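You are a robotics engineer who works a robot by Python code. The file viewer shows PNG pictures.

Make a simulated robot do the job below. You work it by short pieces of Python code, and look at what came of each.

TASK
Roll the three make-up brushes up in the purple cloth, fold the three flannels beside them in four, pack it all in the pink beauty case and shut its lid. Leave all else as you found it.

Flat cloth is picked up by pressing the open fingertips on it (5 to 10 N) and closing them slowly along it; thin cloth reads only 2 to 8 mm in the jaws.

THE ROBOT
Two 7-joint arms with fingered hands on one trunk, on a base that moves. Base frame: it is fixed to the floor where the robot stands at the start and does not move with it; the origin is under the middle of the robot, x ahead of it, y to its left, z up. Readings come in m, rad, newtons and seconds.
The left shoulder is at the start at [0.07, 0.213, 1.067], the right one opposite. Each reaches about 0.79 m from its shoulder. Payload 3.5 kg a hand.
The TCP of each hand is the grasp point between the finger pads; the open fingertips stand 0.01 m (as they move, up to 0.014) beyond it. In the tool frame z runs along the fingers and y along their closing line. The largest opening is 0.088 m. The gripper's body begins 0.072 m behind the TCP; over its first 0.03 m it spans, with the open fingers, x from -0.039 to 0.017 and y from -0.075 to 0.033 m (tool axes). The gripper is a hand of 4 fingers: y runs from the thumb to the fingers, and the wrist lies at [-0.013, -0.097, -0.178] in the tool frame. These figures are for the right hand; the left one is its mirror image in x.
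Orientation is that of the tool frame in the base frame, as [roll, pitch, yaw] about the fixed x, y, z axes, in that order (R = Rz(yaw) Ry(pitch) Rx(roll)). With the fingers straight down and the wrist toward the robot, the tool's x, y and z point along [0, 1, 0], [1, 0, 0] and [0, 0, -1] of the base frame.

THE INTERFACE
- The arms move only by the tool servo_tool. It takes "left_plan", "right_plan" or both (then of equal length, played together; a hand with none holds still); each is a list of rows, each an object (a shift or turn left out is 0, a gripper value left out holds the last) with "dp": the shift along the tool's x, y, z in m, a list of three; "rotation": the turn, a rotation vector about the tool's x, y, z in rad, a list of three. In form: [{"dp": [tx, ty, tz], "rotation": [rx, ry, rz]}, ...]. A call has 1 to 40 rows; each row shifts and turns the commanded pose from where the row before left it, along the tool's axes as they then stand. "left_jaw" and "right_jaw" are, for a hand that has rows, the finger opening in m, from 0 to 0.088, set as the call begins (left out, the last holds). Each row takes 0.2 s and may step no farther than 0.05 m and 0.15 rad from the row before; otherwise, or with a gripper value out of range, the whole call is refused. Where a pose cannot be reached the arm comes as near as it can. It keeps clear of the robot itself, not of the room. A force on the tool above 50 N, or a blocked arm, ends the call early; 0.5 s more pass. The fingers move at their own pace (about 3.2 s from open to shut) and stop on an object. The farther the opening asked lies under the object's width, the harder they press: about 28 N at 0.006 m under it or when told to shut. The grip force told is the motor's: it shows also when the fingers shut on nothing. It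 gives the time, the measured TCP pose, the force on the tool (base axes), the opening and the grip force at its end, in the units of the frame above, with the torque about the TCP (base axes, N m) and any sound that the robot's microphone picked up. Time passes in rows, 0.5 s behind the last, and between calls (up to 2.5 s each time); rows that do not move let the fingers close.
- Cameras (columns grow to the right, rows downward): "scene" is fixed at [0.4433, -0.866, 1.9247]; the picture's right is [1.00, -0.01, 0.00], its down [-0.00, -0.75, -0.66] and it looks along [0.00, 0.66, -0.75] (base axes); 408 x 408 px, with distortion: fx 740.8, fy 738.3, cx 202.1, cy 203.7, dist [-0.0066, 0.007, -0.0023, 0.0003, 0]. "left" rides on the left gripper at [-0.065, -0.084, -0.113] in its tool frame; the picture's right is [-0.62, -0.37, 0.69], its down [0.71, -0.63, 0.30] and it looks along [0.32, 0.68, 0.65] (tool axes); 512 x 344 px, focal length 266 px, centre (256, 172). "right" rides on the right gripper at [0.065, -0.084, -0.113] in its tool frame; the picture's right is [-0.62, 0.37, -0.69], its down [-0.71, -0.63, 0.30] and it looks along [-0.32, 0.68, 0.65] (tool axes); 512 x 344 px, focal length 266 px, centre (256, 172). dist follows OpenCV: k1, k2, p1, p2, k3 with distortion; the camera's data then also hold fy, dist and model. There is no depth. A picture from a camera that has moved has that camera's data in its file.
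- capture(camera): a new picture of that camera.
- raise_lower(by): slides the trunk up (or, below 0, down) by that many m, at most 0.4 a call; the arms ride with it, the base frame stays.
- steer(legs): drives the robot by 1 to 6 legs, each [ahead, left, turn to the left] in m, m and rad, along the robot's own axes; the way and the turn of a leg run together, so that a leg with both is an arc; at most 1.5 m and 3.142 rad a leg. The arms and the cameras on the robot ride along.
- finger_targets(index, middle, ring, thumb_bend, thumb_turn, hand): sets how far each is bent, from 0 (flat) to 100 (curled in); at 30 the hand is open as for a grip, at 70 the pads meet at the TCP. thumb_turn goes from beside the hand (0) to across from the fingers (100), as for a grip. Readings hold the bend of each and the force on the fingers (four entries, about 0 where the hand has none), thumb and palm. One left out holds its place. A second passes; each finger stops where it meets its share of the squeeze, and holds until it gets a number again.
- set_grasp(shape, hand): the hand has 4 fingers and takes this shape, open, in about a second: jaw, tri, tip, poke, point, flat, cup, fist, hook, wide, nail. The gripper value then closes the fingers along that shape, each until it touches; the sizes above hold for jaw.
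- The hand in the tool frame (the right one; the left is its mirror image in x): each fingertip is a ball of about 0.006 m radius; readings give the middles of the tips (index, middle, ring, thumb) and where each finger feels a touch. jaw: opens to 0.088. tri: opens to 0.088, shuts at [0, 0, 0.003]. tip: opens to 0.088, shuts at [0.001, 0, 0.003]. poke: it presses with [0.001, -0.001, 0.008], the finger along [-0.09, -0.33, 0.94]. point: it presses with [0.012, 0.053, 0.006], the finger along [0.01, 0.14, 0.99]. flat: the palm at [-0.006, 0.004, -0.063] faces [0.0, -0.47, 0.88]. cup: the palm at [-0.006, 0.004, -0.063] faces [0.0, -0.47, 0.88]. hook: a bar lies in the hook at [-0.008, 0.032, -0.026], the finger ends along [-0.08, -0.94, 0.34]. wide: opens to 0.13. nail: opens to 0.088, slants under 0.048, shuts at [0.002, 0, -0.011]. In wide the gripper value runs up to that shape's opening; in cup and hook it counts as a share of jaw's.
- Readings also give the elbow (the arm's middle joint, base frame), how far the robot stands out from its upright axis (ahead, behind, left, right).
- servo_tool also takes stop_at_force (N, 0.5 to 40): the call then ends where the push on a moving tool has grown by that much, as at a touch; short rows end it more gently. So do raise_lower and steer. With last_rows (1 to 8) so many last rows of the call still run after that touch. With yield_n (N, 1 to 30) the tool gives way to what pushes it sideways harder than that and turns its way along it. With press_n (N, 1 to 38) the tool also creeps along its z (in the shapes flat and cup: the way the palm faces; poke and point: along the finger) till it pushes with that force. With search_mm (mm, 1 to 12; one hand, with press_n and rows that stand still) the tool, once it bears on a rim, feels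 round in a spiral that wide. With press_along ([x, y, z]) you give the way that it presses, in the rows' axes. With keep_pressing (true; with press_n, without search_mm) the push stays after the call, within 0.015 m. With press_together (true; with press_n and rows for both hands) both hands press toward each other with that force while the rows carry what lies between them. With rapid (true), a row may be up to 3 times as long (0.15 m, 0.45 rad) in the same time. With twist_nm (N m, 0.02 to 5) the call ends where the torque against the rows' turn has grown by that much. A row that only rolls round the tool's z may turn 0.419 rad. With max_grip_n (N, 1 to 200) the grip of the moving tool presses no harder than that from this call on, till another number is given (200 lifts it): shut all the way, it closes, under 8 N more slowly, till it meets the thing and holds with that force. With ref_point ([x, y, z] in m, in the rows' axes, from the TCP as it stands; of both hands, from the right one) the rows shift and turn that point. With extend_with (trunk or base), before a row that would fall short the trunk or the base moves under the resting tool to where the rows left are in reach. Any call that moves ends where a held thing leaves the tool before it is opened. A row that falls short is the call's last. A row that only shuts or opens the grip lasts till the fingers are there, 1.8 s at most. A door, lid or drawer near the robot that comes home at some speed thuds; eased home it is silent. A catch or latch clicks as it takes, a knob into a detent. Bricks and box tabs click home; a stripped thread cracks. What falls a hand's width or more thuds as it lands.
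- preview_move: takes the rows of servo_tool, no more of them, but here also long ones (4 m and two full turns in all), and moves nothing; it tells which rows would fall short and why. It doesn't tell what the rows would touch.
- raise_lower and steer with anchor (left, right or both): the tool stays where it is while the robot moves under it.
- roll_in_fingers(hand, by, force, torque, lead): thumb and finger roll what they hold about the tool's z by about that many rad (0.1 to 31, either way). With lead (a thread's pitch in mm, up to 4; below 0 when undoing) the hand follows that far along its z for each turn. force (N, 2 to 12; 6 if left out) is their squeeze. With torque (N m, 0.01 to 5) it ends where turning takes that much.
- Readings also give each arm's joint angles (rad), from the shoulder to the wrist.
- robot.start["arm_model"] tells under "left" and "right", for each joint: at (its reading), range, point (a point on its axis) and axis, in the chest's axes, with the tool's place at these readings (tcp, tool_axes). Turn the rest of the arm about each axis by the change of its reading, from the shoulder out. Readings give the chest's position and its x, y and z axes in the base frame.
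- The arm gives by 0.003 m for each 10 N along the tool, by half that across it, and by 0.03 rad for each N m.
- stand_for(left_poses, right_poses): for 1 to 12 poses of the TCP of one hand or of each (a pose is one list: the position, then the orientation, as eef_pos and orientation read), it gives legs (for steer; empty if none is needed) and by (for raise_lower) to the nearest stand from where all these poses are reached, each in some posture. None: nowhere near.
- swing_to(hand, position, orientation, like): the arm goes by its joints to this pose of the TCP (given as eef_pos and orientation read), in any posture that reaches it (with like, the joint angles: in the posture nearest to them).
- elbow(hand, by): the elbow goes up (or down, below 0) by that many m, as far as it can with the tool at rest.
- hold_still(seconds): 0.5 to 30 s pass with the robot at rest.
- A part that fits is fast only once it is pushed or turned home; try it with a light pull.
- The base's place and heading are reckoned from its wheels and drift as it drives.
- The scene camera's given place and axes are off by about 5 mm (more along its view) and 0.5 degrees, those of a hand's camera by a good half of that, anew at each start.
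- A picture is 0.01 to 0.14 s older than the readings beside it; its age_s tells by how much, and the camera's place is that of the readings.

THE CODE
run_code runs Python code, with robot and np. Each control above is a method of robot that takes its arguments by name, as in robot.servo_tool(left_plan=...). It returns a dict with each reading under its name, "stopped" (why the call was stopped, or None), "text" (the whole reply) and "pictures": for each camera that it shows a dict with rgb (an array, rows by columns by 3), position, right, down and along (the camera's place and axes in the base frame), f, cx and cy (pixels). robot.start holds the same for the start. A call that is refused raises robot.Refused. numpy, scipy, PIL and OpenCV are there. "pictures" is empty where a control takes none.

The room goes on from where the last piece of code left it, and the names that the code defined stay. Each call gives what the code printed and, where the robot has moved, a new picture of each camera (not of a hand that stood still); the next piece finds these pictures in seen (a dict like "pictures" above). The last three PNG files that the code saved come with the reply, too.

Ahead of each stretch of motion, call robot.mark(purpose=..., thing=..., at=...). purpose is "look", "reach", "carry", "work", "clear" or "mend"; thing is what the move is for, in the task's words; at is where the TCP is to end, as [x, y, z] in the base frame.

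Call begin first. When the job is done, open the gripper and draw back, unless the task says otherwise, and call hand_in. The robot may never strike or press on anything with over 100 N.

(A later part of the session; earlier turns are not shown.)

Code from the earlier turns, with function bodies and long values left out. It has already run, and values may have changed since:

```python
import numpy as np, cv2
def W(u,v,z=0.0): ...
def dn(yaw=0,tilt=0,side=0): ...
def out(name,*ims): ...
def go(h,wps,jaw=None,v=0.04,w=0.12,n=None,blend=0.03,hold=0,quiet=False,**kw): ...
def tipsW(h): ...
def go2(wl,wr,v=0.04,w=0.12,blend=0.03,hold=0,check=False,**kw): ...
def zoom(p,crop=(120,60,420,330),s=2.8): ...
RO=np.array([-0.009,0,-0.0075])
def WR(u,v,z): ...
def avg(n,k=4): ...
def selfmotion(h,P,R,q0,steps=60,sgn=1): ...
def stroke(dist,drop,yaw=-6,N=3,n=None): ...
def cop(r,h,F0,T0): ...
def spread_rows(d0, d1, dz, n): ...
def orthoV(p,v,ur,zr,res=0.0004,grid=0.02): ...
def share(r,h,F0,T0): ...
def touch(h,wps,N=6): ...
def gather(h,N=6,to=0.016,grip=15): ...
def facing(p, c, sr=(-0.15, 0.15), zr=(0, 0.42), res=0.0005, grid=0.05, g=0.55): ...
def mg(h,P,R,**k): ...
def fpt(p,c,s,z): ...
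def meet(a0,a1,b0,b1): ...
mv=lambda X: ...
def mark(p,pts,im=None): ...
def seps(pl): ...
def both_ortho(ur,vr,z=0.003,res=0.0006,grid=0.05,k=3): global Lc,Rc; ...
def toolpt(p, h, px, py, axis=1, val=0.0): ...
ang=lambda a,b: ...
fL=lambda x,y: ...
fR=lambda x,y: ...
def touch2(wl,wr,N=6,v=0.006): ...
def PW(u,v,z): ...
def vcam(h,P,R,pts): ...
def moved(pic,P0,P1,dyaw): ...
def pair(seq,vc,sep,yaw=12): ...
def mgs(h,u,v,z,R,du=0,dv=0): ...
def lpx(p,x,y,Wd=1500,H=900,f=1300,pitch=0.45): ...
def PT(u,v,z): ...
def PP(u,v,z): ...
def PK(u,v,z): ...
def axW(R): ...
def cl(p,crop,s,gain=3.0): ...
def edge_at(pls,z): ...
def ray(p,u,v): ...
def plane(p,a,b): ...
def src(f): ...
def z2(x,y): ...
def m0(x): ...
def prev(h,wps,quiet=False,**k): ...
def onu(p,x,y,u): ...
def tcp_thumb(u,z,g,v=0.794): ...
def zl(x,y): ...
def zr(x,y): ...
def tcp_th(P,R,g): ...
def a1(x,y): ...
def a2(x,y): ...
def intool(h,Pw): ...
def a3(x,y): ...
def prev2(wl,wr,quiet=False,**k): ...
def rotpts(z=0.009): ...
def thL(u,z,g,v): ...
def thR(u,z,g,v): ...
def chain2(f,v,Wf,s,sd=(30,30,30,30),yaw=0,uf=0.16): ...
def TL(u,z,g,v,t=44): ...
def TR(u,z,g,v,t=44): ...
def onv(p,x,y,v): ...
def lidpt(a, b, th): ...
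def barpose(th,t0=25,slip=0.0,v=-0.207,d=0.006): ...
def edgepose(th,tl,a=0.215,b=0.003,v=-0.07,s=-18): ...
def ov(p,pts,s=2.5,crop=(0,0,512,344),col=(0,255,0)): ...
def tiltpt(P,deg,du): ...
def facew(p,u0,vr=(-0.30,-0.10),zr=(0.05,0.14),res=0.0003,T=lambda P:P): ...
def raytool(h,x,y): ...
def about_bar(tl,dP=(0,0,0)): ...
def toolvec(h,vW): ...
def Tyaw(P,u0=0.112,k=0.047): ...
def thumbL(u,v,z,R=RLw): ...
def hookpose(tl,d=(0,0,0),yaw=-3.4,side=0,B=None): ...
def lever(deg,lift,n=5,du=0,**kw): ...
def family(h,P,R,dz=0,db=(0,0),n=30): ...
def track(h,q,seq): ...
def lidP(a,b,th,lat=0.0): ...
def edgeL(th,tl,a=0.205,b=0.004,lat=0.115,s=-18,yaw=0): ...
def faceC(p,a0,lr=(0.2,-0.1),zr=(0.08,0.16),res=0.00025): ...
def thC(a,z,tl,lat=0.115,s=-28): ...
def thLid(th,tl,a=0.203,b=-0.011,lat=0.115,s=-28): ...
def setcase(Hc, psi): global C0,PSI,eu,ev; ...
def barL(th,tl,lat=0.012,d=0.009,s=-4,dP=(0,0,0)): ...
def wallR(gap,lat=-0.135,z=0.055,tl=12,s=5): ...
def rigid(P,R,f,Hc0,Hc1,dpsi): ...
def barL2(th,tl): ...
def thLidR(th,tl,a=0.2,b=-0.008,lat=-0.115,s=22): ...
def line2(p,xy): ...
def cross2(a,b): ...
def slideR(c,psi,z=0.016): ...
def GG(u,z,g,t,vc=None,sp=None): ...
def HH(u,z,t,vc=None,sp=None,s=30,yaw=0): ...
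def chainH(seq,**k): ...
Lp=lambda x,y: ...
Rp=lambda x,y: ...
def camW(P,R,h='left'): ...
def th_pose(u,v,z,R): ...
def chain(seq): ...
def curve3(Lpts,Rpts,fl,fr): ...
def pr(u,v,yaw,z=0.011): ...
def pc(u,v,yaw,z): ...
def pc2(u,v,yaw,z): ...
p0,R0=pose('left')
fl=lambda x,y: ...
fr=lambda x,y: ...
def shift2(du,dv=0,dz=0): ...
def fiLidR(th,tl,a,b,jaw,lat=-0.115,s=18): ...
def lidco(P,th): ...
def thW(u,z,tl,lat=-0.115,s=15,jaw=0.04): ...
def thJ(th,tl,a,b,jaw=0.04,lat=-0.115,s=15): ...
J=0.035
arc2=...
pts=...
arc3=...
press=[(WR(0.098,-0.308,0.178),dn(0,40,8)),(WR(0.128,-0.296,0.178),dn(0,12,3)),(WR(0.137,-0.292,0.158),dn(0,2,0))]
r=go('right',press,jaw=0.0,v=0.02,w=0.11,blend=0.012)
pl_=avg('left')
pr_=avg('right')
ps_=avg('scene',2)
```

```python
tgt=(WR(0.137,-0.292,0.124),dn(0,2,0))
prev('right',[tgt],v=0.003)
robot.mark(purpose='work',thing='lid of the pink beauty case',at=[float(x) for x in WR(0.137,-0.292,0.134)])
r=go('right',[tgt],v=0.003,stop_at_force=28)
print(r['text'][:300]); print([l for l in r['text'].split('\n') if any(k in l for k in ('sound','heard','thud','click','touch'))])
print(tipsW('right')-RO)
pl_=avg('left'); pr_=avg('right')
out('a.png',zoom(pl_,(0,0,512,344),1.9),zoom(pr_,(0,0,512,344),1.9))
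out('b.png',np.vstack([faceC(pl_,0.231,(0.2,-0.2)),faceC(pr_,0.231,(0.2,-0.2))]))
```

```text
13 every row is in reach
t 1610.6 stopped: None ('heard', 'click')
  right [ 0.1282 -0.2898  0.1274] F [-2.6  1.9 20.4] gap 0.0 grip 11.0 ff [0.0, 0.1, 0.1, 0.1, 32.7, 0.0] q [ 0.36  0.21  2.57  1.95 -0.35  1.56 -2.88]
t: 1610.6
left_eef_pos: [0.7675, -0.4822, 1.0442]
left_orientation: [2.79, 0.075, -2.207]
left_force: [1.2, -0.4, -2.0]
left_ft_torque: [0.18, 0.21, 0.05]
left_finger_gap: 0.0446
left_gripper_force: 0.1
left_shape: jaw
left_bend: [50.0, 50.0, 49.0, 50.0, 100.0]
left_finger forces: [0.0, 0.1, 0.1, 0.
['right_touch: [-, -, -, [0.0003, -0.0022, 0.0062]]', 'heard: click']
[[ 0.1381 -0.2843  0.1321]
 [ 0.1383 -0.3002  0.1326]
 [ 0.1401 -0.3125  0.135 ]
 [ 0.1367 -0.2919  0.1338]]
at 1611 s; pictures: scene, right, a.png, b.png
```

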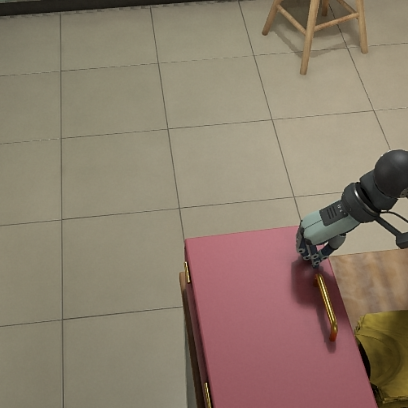

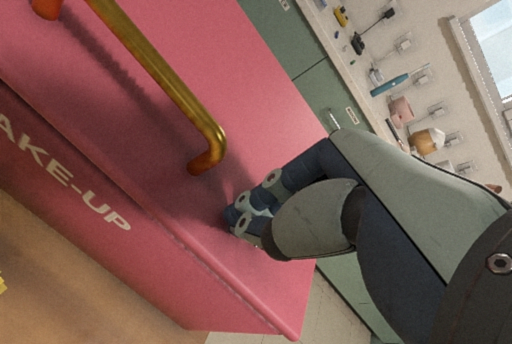

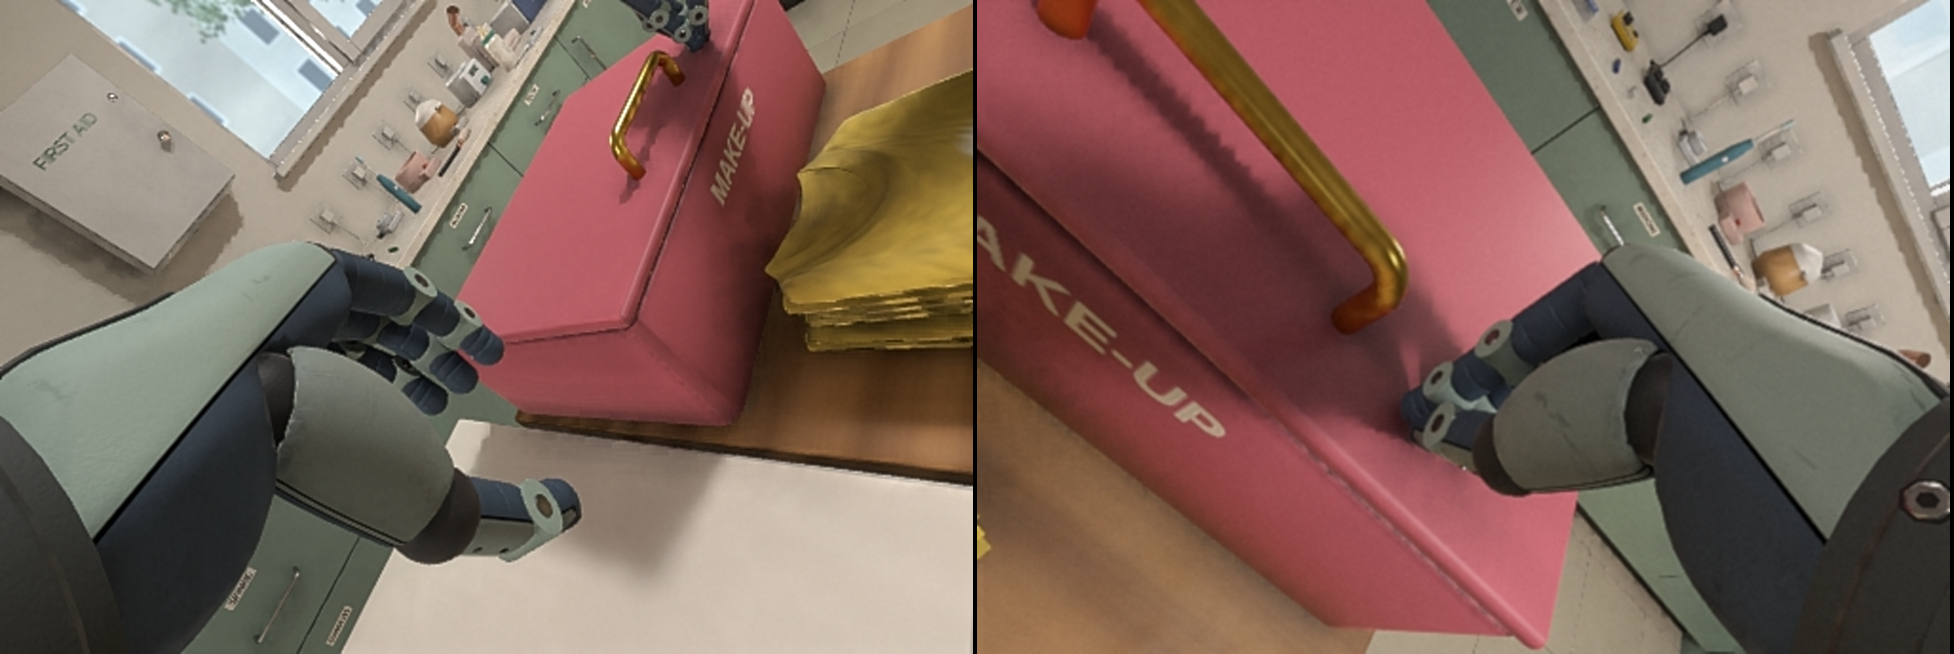

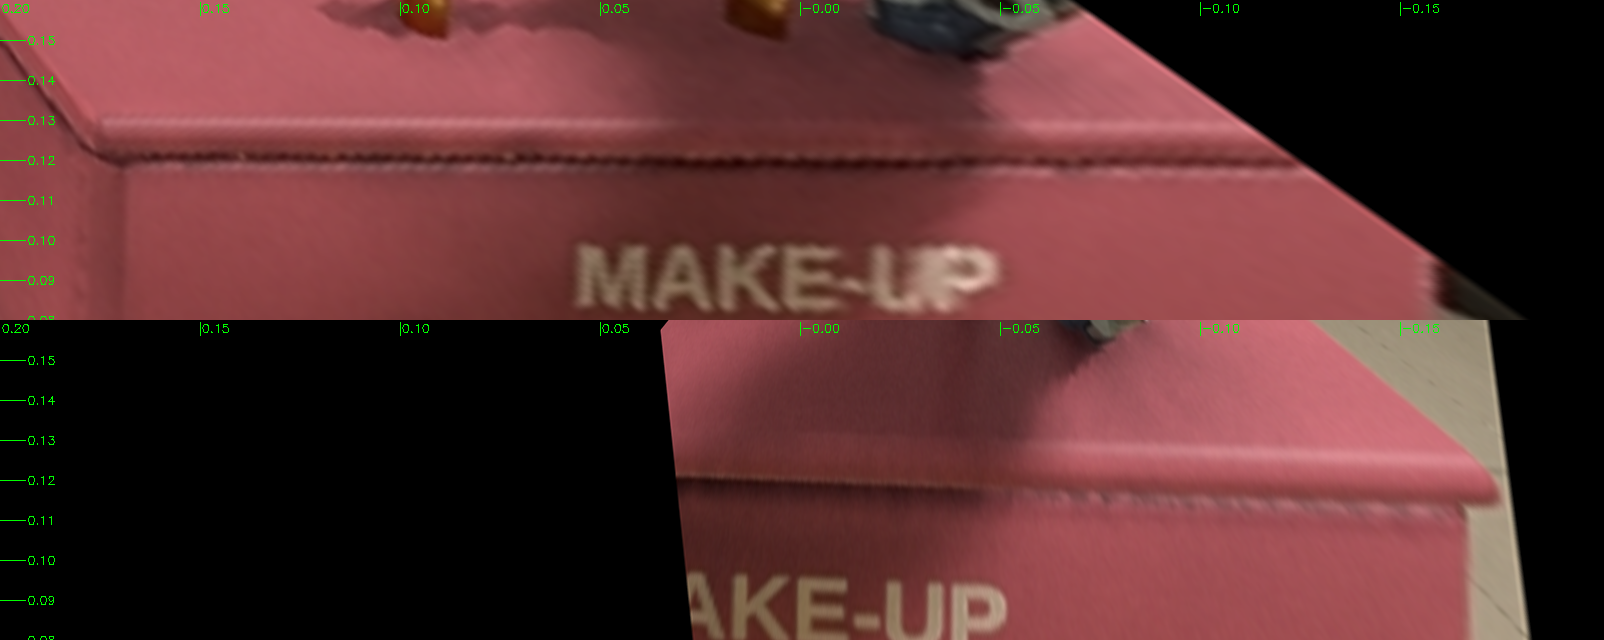

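```python
wr=[(WR(0.135,-0.292,0.175),dn(0,4,1)),(WR(0.03,-0.33,0.25),dn(0,22,10))]
wl=[(W(0.05,0.075,0.21),dn(-42,20,-5)),(W(0.025,0.085,0.235),dn(-42,20,-5))]
prev2(wl,wr,v=0.025,blend=0.02)
robot.mark(purpose='clear',thing='pink beauty case',at=[float(x) for x in wr[-1][0]])
r=go2(wl,wr,v=0.02,blend=0.02,check=True,hold=3,left_jaw=0.088,right_jaw=0.088)
print([l for l in r['text'].split('\n') if any(k in l for k in ('sound','heard','thud','click','touch'))])
pl_=avg('left'); pr_=avg('right'); ps_=avg('scene')
out('a.png',zoom(pl_,(0,0,512,344),1.9),zoom(pr_,(0,0,512,344),1.9))
out('b.png',np.vstack([faceC(pl_,0.231,(0.2,-0.2)),faceC(pr_,0.231,(0.2,-0.2))]))
p0=robot.start['pictures']['scene']
out('c.png',zoom(p0,(140,170,408,408),3.5),zoom(ps_,(140,170,408,408),3.5))
```

```text
right hand would fall short: row 7, 8, 9 (row 7: joint 4 at its end (1 is at the shoulder); short by 0.005 m and 0.017 rad; the last pose is in reach with the trunk moved by -0.25 m; with extend_with the robot looks for a place from which the rows are in reach)
right hand would fall short: row 9, 10, 11 (row 9: joint 4 at its end (1 is at the shoulder); short by 0.012 m and 0.035 rad; the last pose is in reach with the trunk moved by -0.25 m; with extend_with the robot looks for a place from which the rows are in reach)
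left fingertips at the last pose, as now bent (base frame): [[0.782, -0.473, 1.084], [0.773, -0.485, 1.083], [0.765, -0.495, 1.085], [0.824, -0.508, 1.065]]
right fingertips at the last pose, as now bent (base frame): [[0.753, -0.085, 1.074], [0.75, -0.07, 1.073], [0.747, -0.058, 1.073], [0.754, -0.078, 1.074]]
Traceback (most recent call last):
  File "code550", line 5, in <module>
    r=go2(wl,wr,v=0.02,blend=0.02,check=True,hold=3,left_jaw=0.088,right_jaw=0.088)
  File "code29", line 7, in go2
    if 'every row' not in t: print(t); raise RuntimeError('not in reach')
                                       ^^^^^^^^^^^^^^^^^^^^^^^^^^^^^^^^^^
RuntimeError: not in reach
at 1611 s; pictures: scene
```

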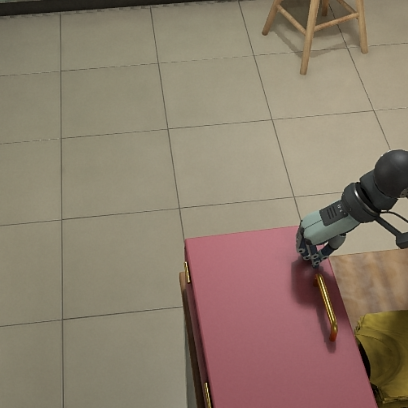

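```python
ok=None
for (u,v,z,t,s) in [(0.07,-0.36,0.26,15,8),(0.08,-0.38,0.26,12,8),(0.10,-0.38,0.27,12,8),(0.12,-0.36,0.27,12,8),(0.14,-0.33,0.28,12,8)]:
    wr=[(WR(0.135,-0.292,0.175),dn(0,4,1)),(WR(u,v,z),dn(0,t,s))]
    tx=prev2(wl,wr,quiet=True,v=0.02,blend=0.02);print(u,v,z,tx[:120])
    if 'every row' in tx: ok=wr;break
if ok:
    robot.mark(purpose='clear',thing='pink beauty case',at=[float(x) for x in wr[-1][0]])
    r=go2(wl,wr,v=0.02,blend=0.02,check=True,hold=6,left_jaw=0.088,right_jaw=0.088)
    print([l for l in r['text'].split('\n') if any(k in l for k in ('sound','heard','thud','click','touch'))])
    pl_=avg('left'); pr_=avg('right'); ps_=avg('scene')
    out('a.png',zoom(pl_,(0,0,512,344),1.9),zoom(pr_,(0,0,512,344),1.9))
    out('b.png',np.vstack([faceC(pl_,0.231,(0.2,-0.2)),faceC(pr_,0.231,(0.2,-0.2))]))
    p0=robot.start['pictures']['scene']
    out('c.png',zoom(p0,(140,170,408,408),3.5),zoom(ps_,(140,170,408,408),3.5))
```

```text
0.07 -0.36 0.26 right hand would fall short: row 7, 9 (row 7: joint 3, 7 at its end (1 is at the shoulder); short by 0.02 m and 0.035 ra
0.08 -0.38 0.26 right hand would fall short: row 6, 7, 8, 9, 11 (row 6: joint 3, 7 at its end (1 is at the shoulder); short by 0.019 m a
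0.1 -0.38 0.27 right hand would fall short: row 5, 6, 7, 8, 9, 10 (row 5: joint 3, 7 at its end (1 is at the shoulder); short by 0.01 m
0.12 -0.36 0.27 right hand would fall short: row 5, 6, 7, 8, 9 (row 5: joint 3, 7 at its end (1 is at the shoulder); short by 0.01 m and
0.14 -0.33 0.28 right hand would fall short: row 6, 8, 10 (row 6: joint 3, 7 at its end (1 is at the shoulder); short by 0.018 m and 0.0
at 1611 s; pictures: scene
```

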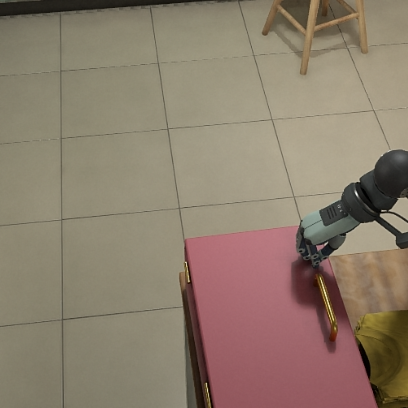

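```python
ok=None
for (u,v,z,t,s) in [(0.07,-0.32,0.25,40,10),(0.08,-0.31,0.25,35,12),(0.09,-0.30,0.25,35,15),(0.10,-0.30,0.25,40,20),(0.10,-0.30,0.23,40,10),(0.12,-0.28,0.26,30,20)]:
    wr=[(WR(0.136,-0.292,0.172),dn(0,6,2)),(WR(u,v,z),dn(0,t,s))]
    tx=prev2(wl,wr,quiet=True,v=0.02,blend=0.02);print(u,v,z,tx[:160])
    if 'every row' in tx: ok=wr;break
if ok:
    robot.mark(purpose='clear',thing='pink beauty case',at=[float(x) for x in wr[-1][0]])
    r=go2(wl,wr,v=0.02,blend=0.02,check=True,hold=6,left_jaw=0.088,right_jaw=0.088)
    print([l for l in r['text'].split('\n') if any(k in l for k in ('sound','heard','thud','click','touch'))])
    pl_=avg('left'); pr_=avg('right'); ps_=avg('scene')
    out('a.png',zoom(pl_,(0,0,512,344),1.9),zoom(pr_,(0,0,512,344),1.9))
    out('b.png',np.vstack([faceC(pl_,0.231,(0.2,-0.2)),faceC(pr_,0.231,(0.2,-0.2))]))
    p0=robot.start['pictures']['scene']
    out('c.png',zoom(p0,(140,170,408,408),3.5),zoom(ps_,(140,170,408,408),3.5))
```

```text
0.07 -0.32 0.25 right hand would fall short: row 7 (row 7: the arm can't take that pose from this posture; short by 0.016 m and 0.087 rad; the last pose is in reach with the tr
0.08 -0.31 0.25 every row is in reach
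t 1614.6 stopped: None
  left [0.0271 0.0846 0.2345] F [-0.8  0.4 -2.3] gap 0.088 grip 0.2 ff [0.0, 0.0, 0.1, 0.0, 0.0, 0.0] q [ 0.94  1.72  2.03  2.21  0.42 -0.25 -1.67]
  right [ 0.0736 -0.3118  0.2323] F [0.9 0.8 0.7] gap 0.081 grip 0.1 ff [0.0, 0.0, 0.1, 0.1, 0.1, 0.1] q [ 0.75  0.77  1.61  2.5  -1.47  1.11 -3.02]
[]
at 1616 s; pictures: scene, right, left, a.png, b.png, c.png
```

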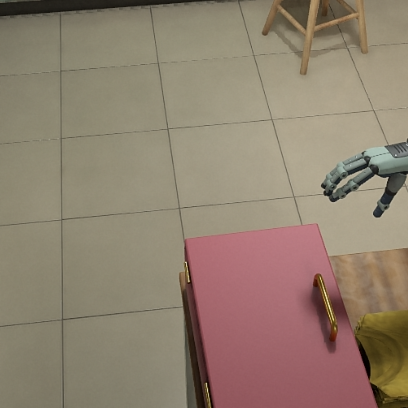

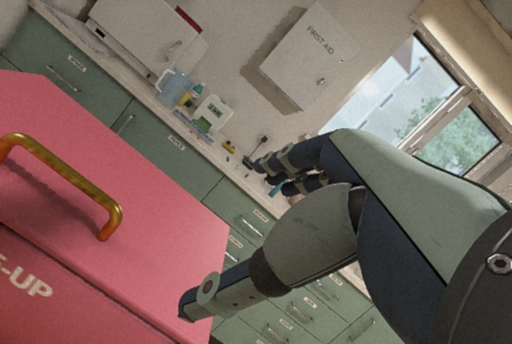

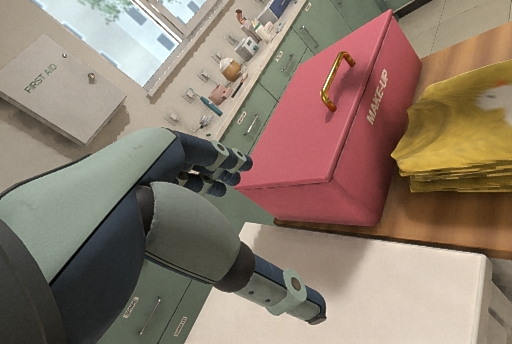

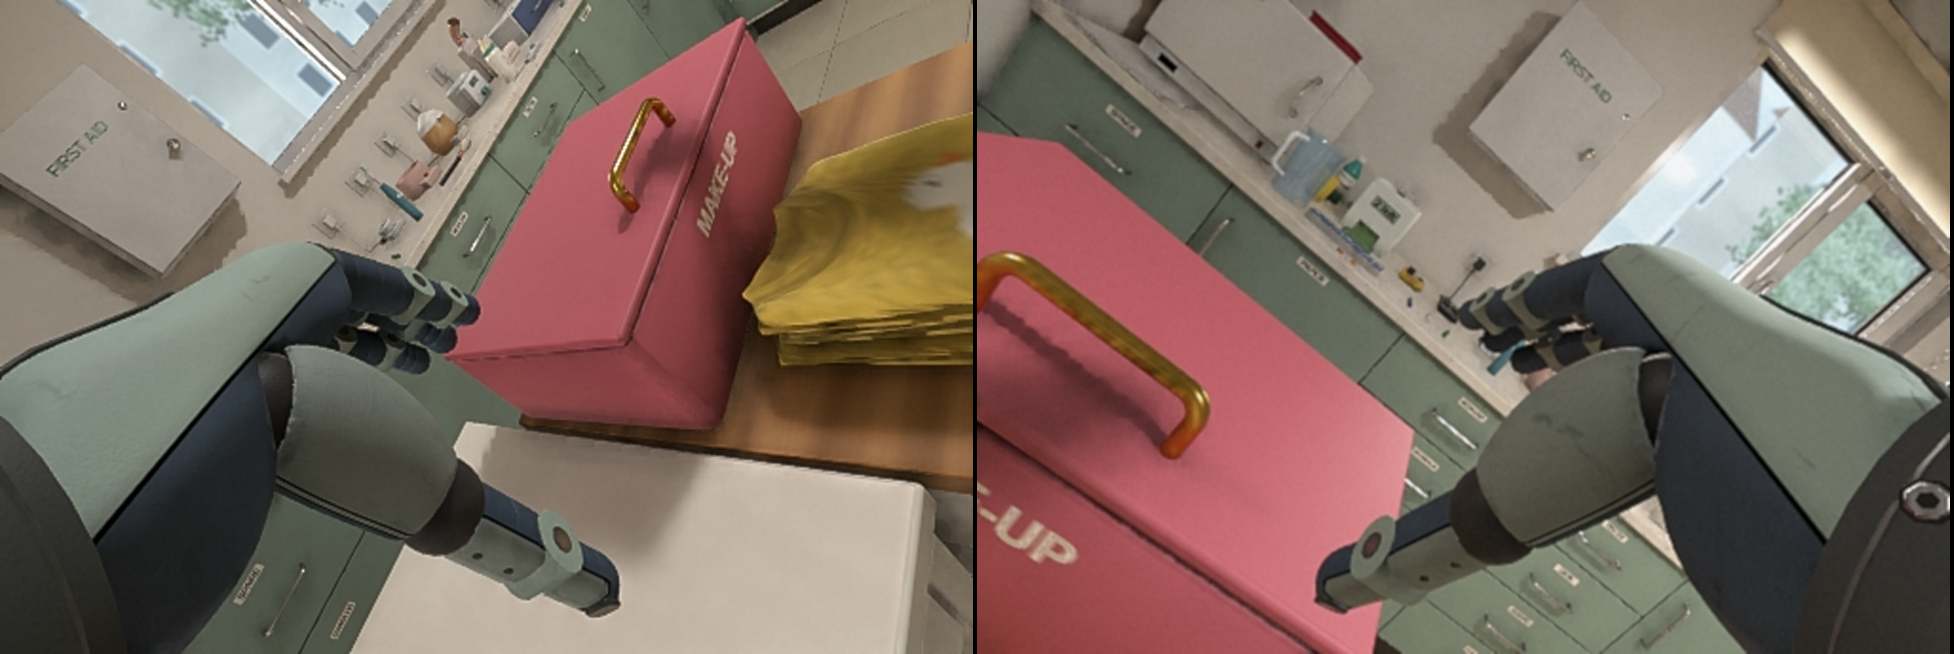

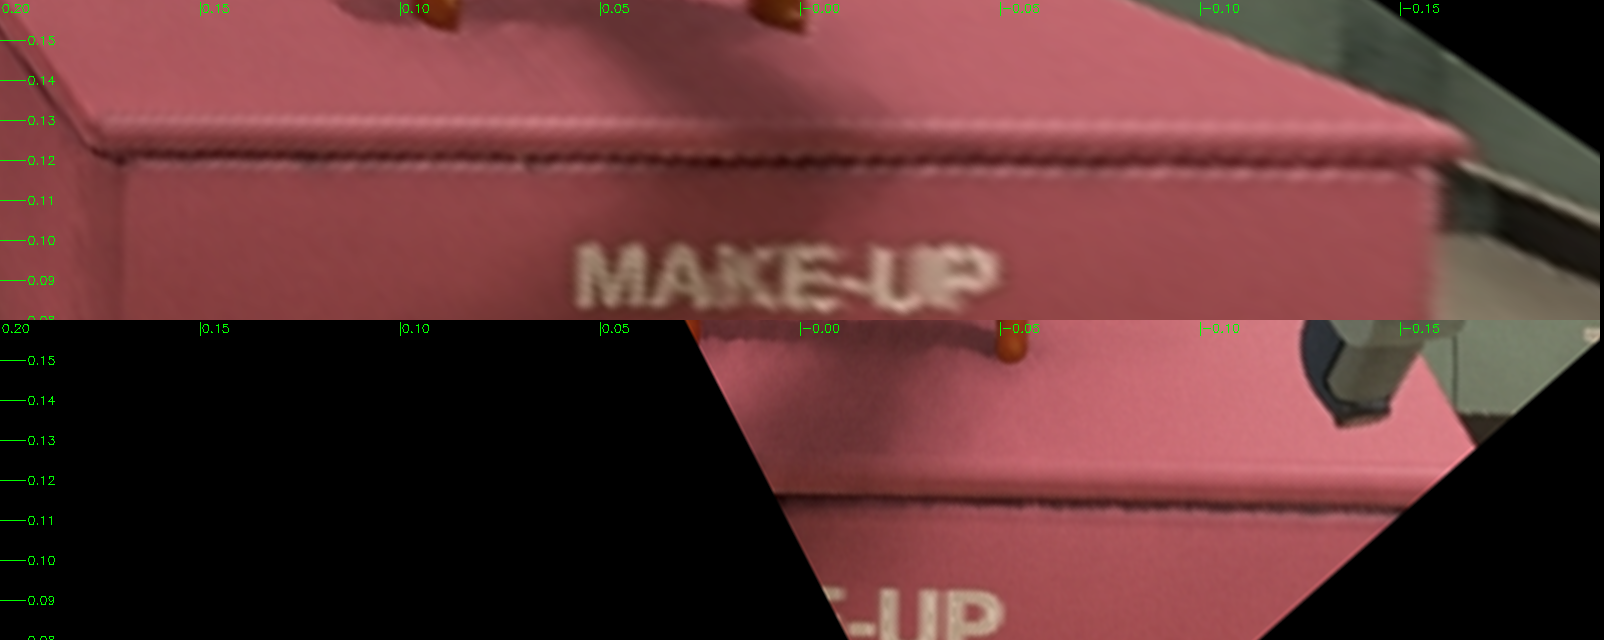

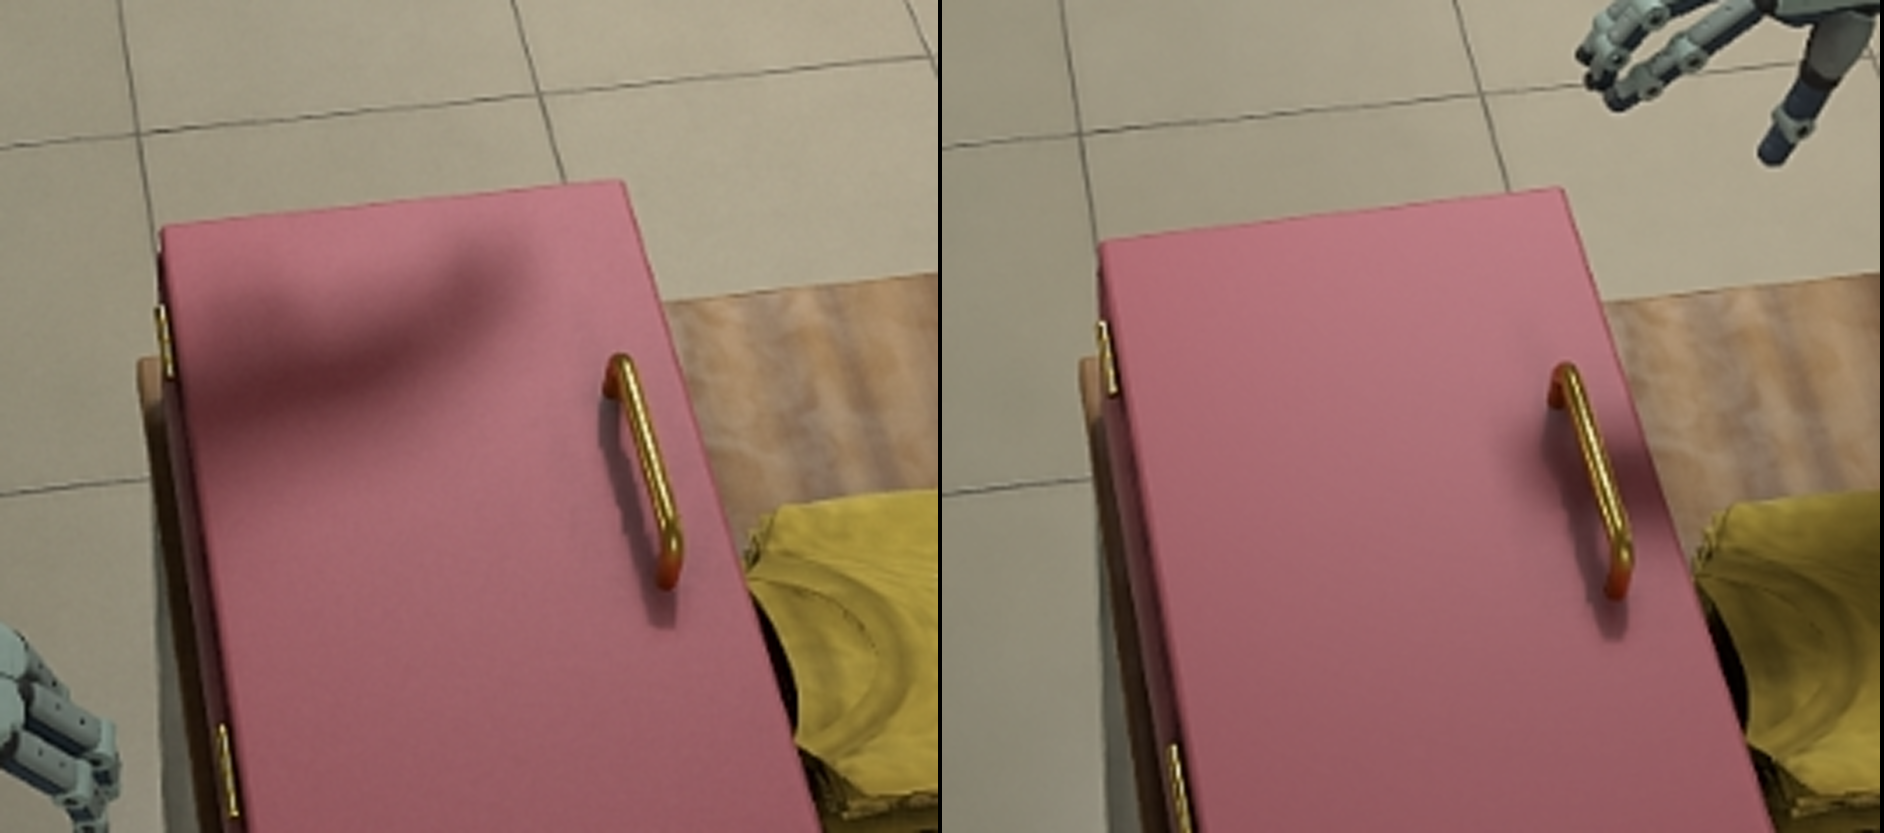

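Request:
hand_in()

```text
Handed in.
```

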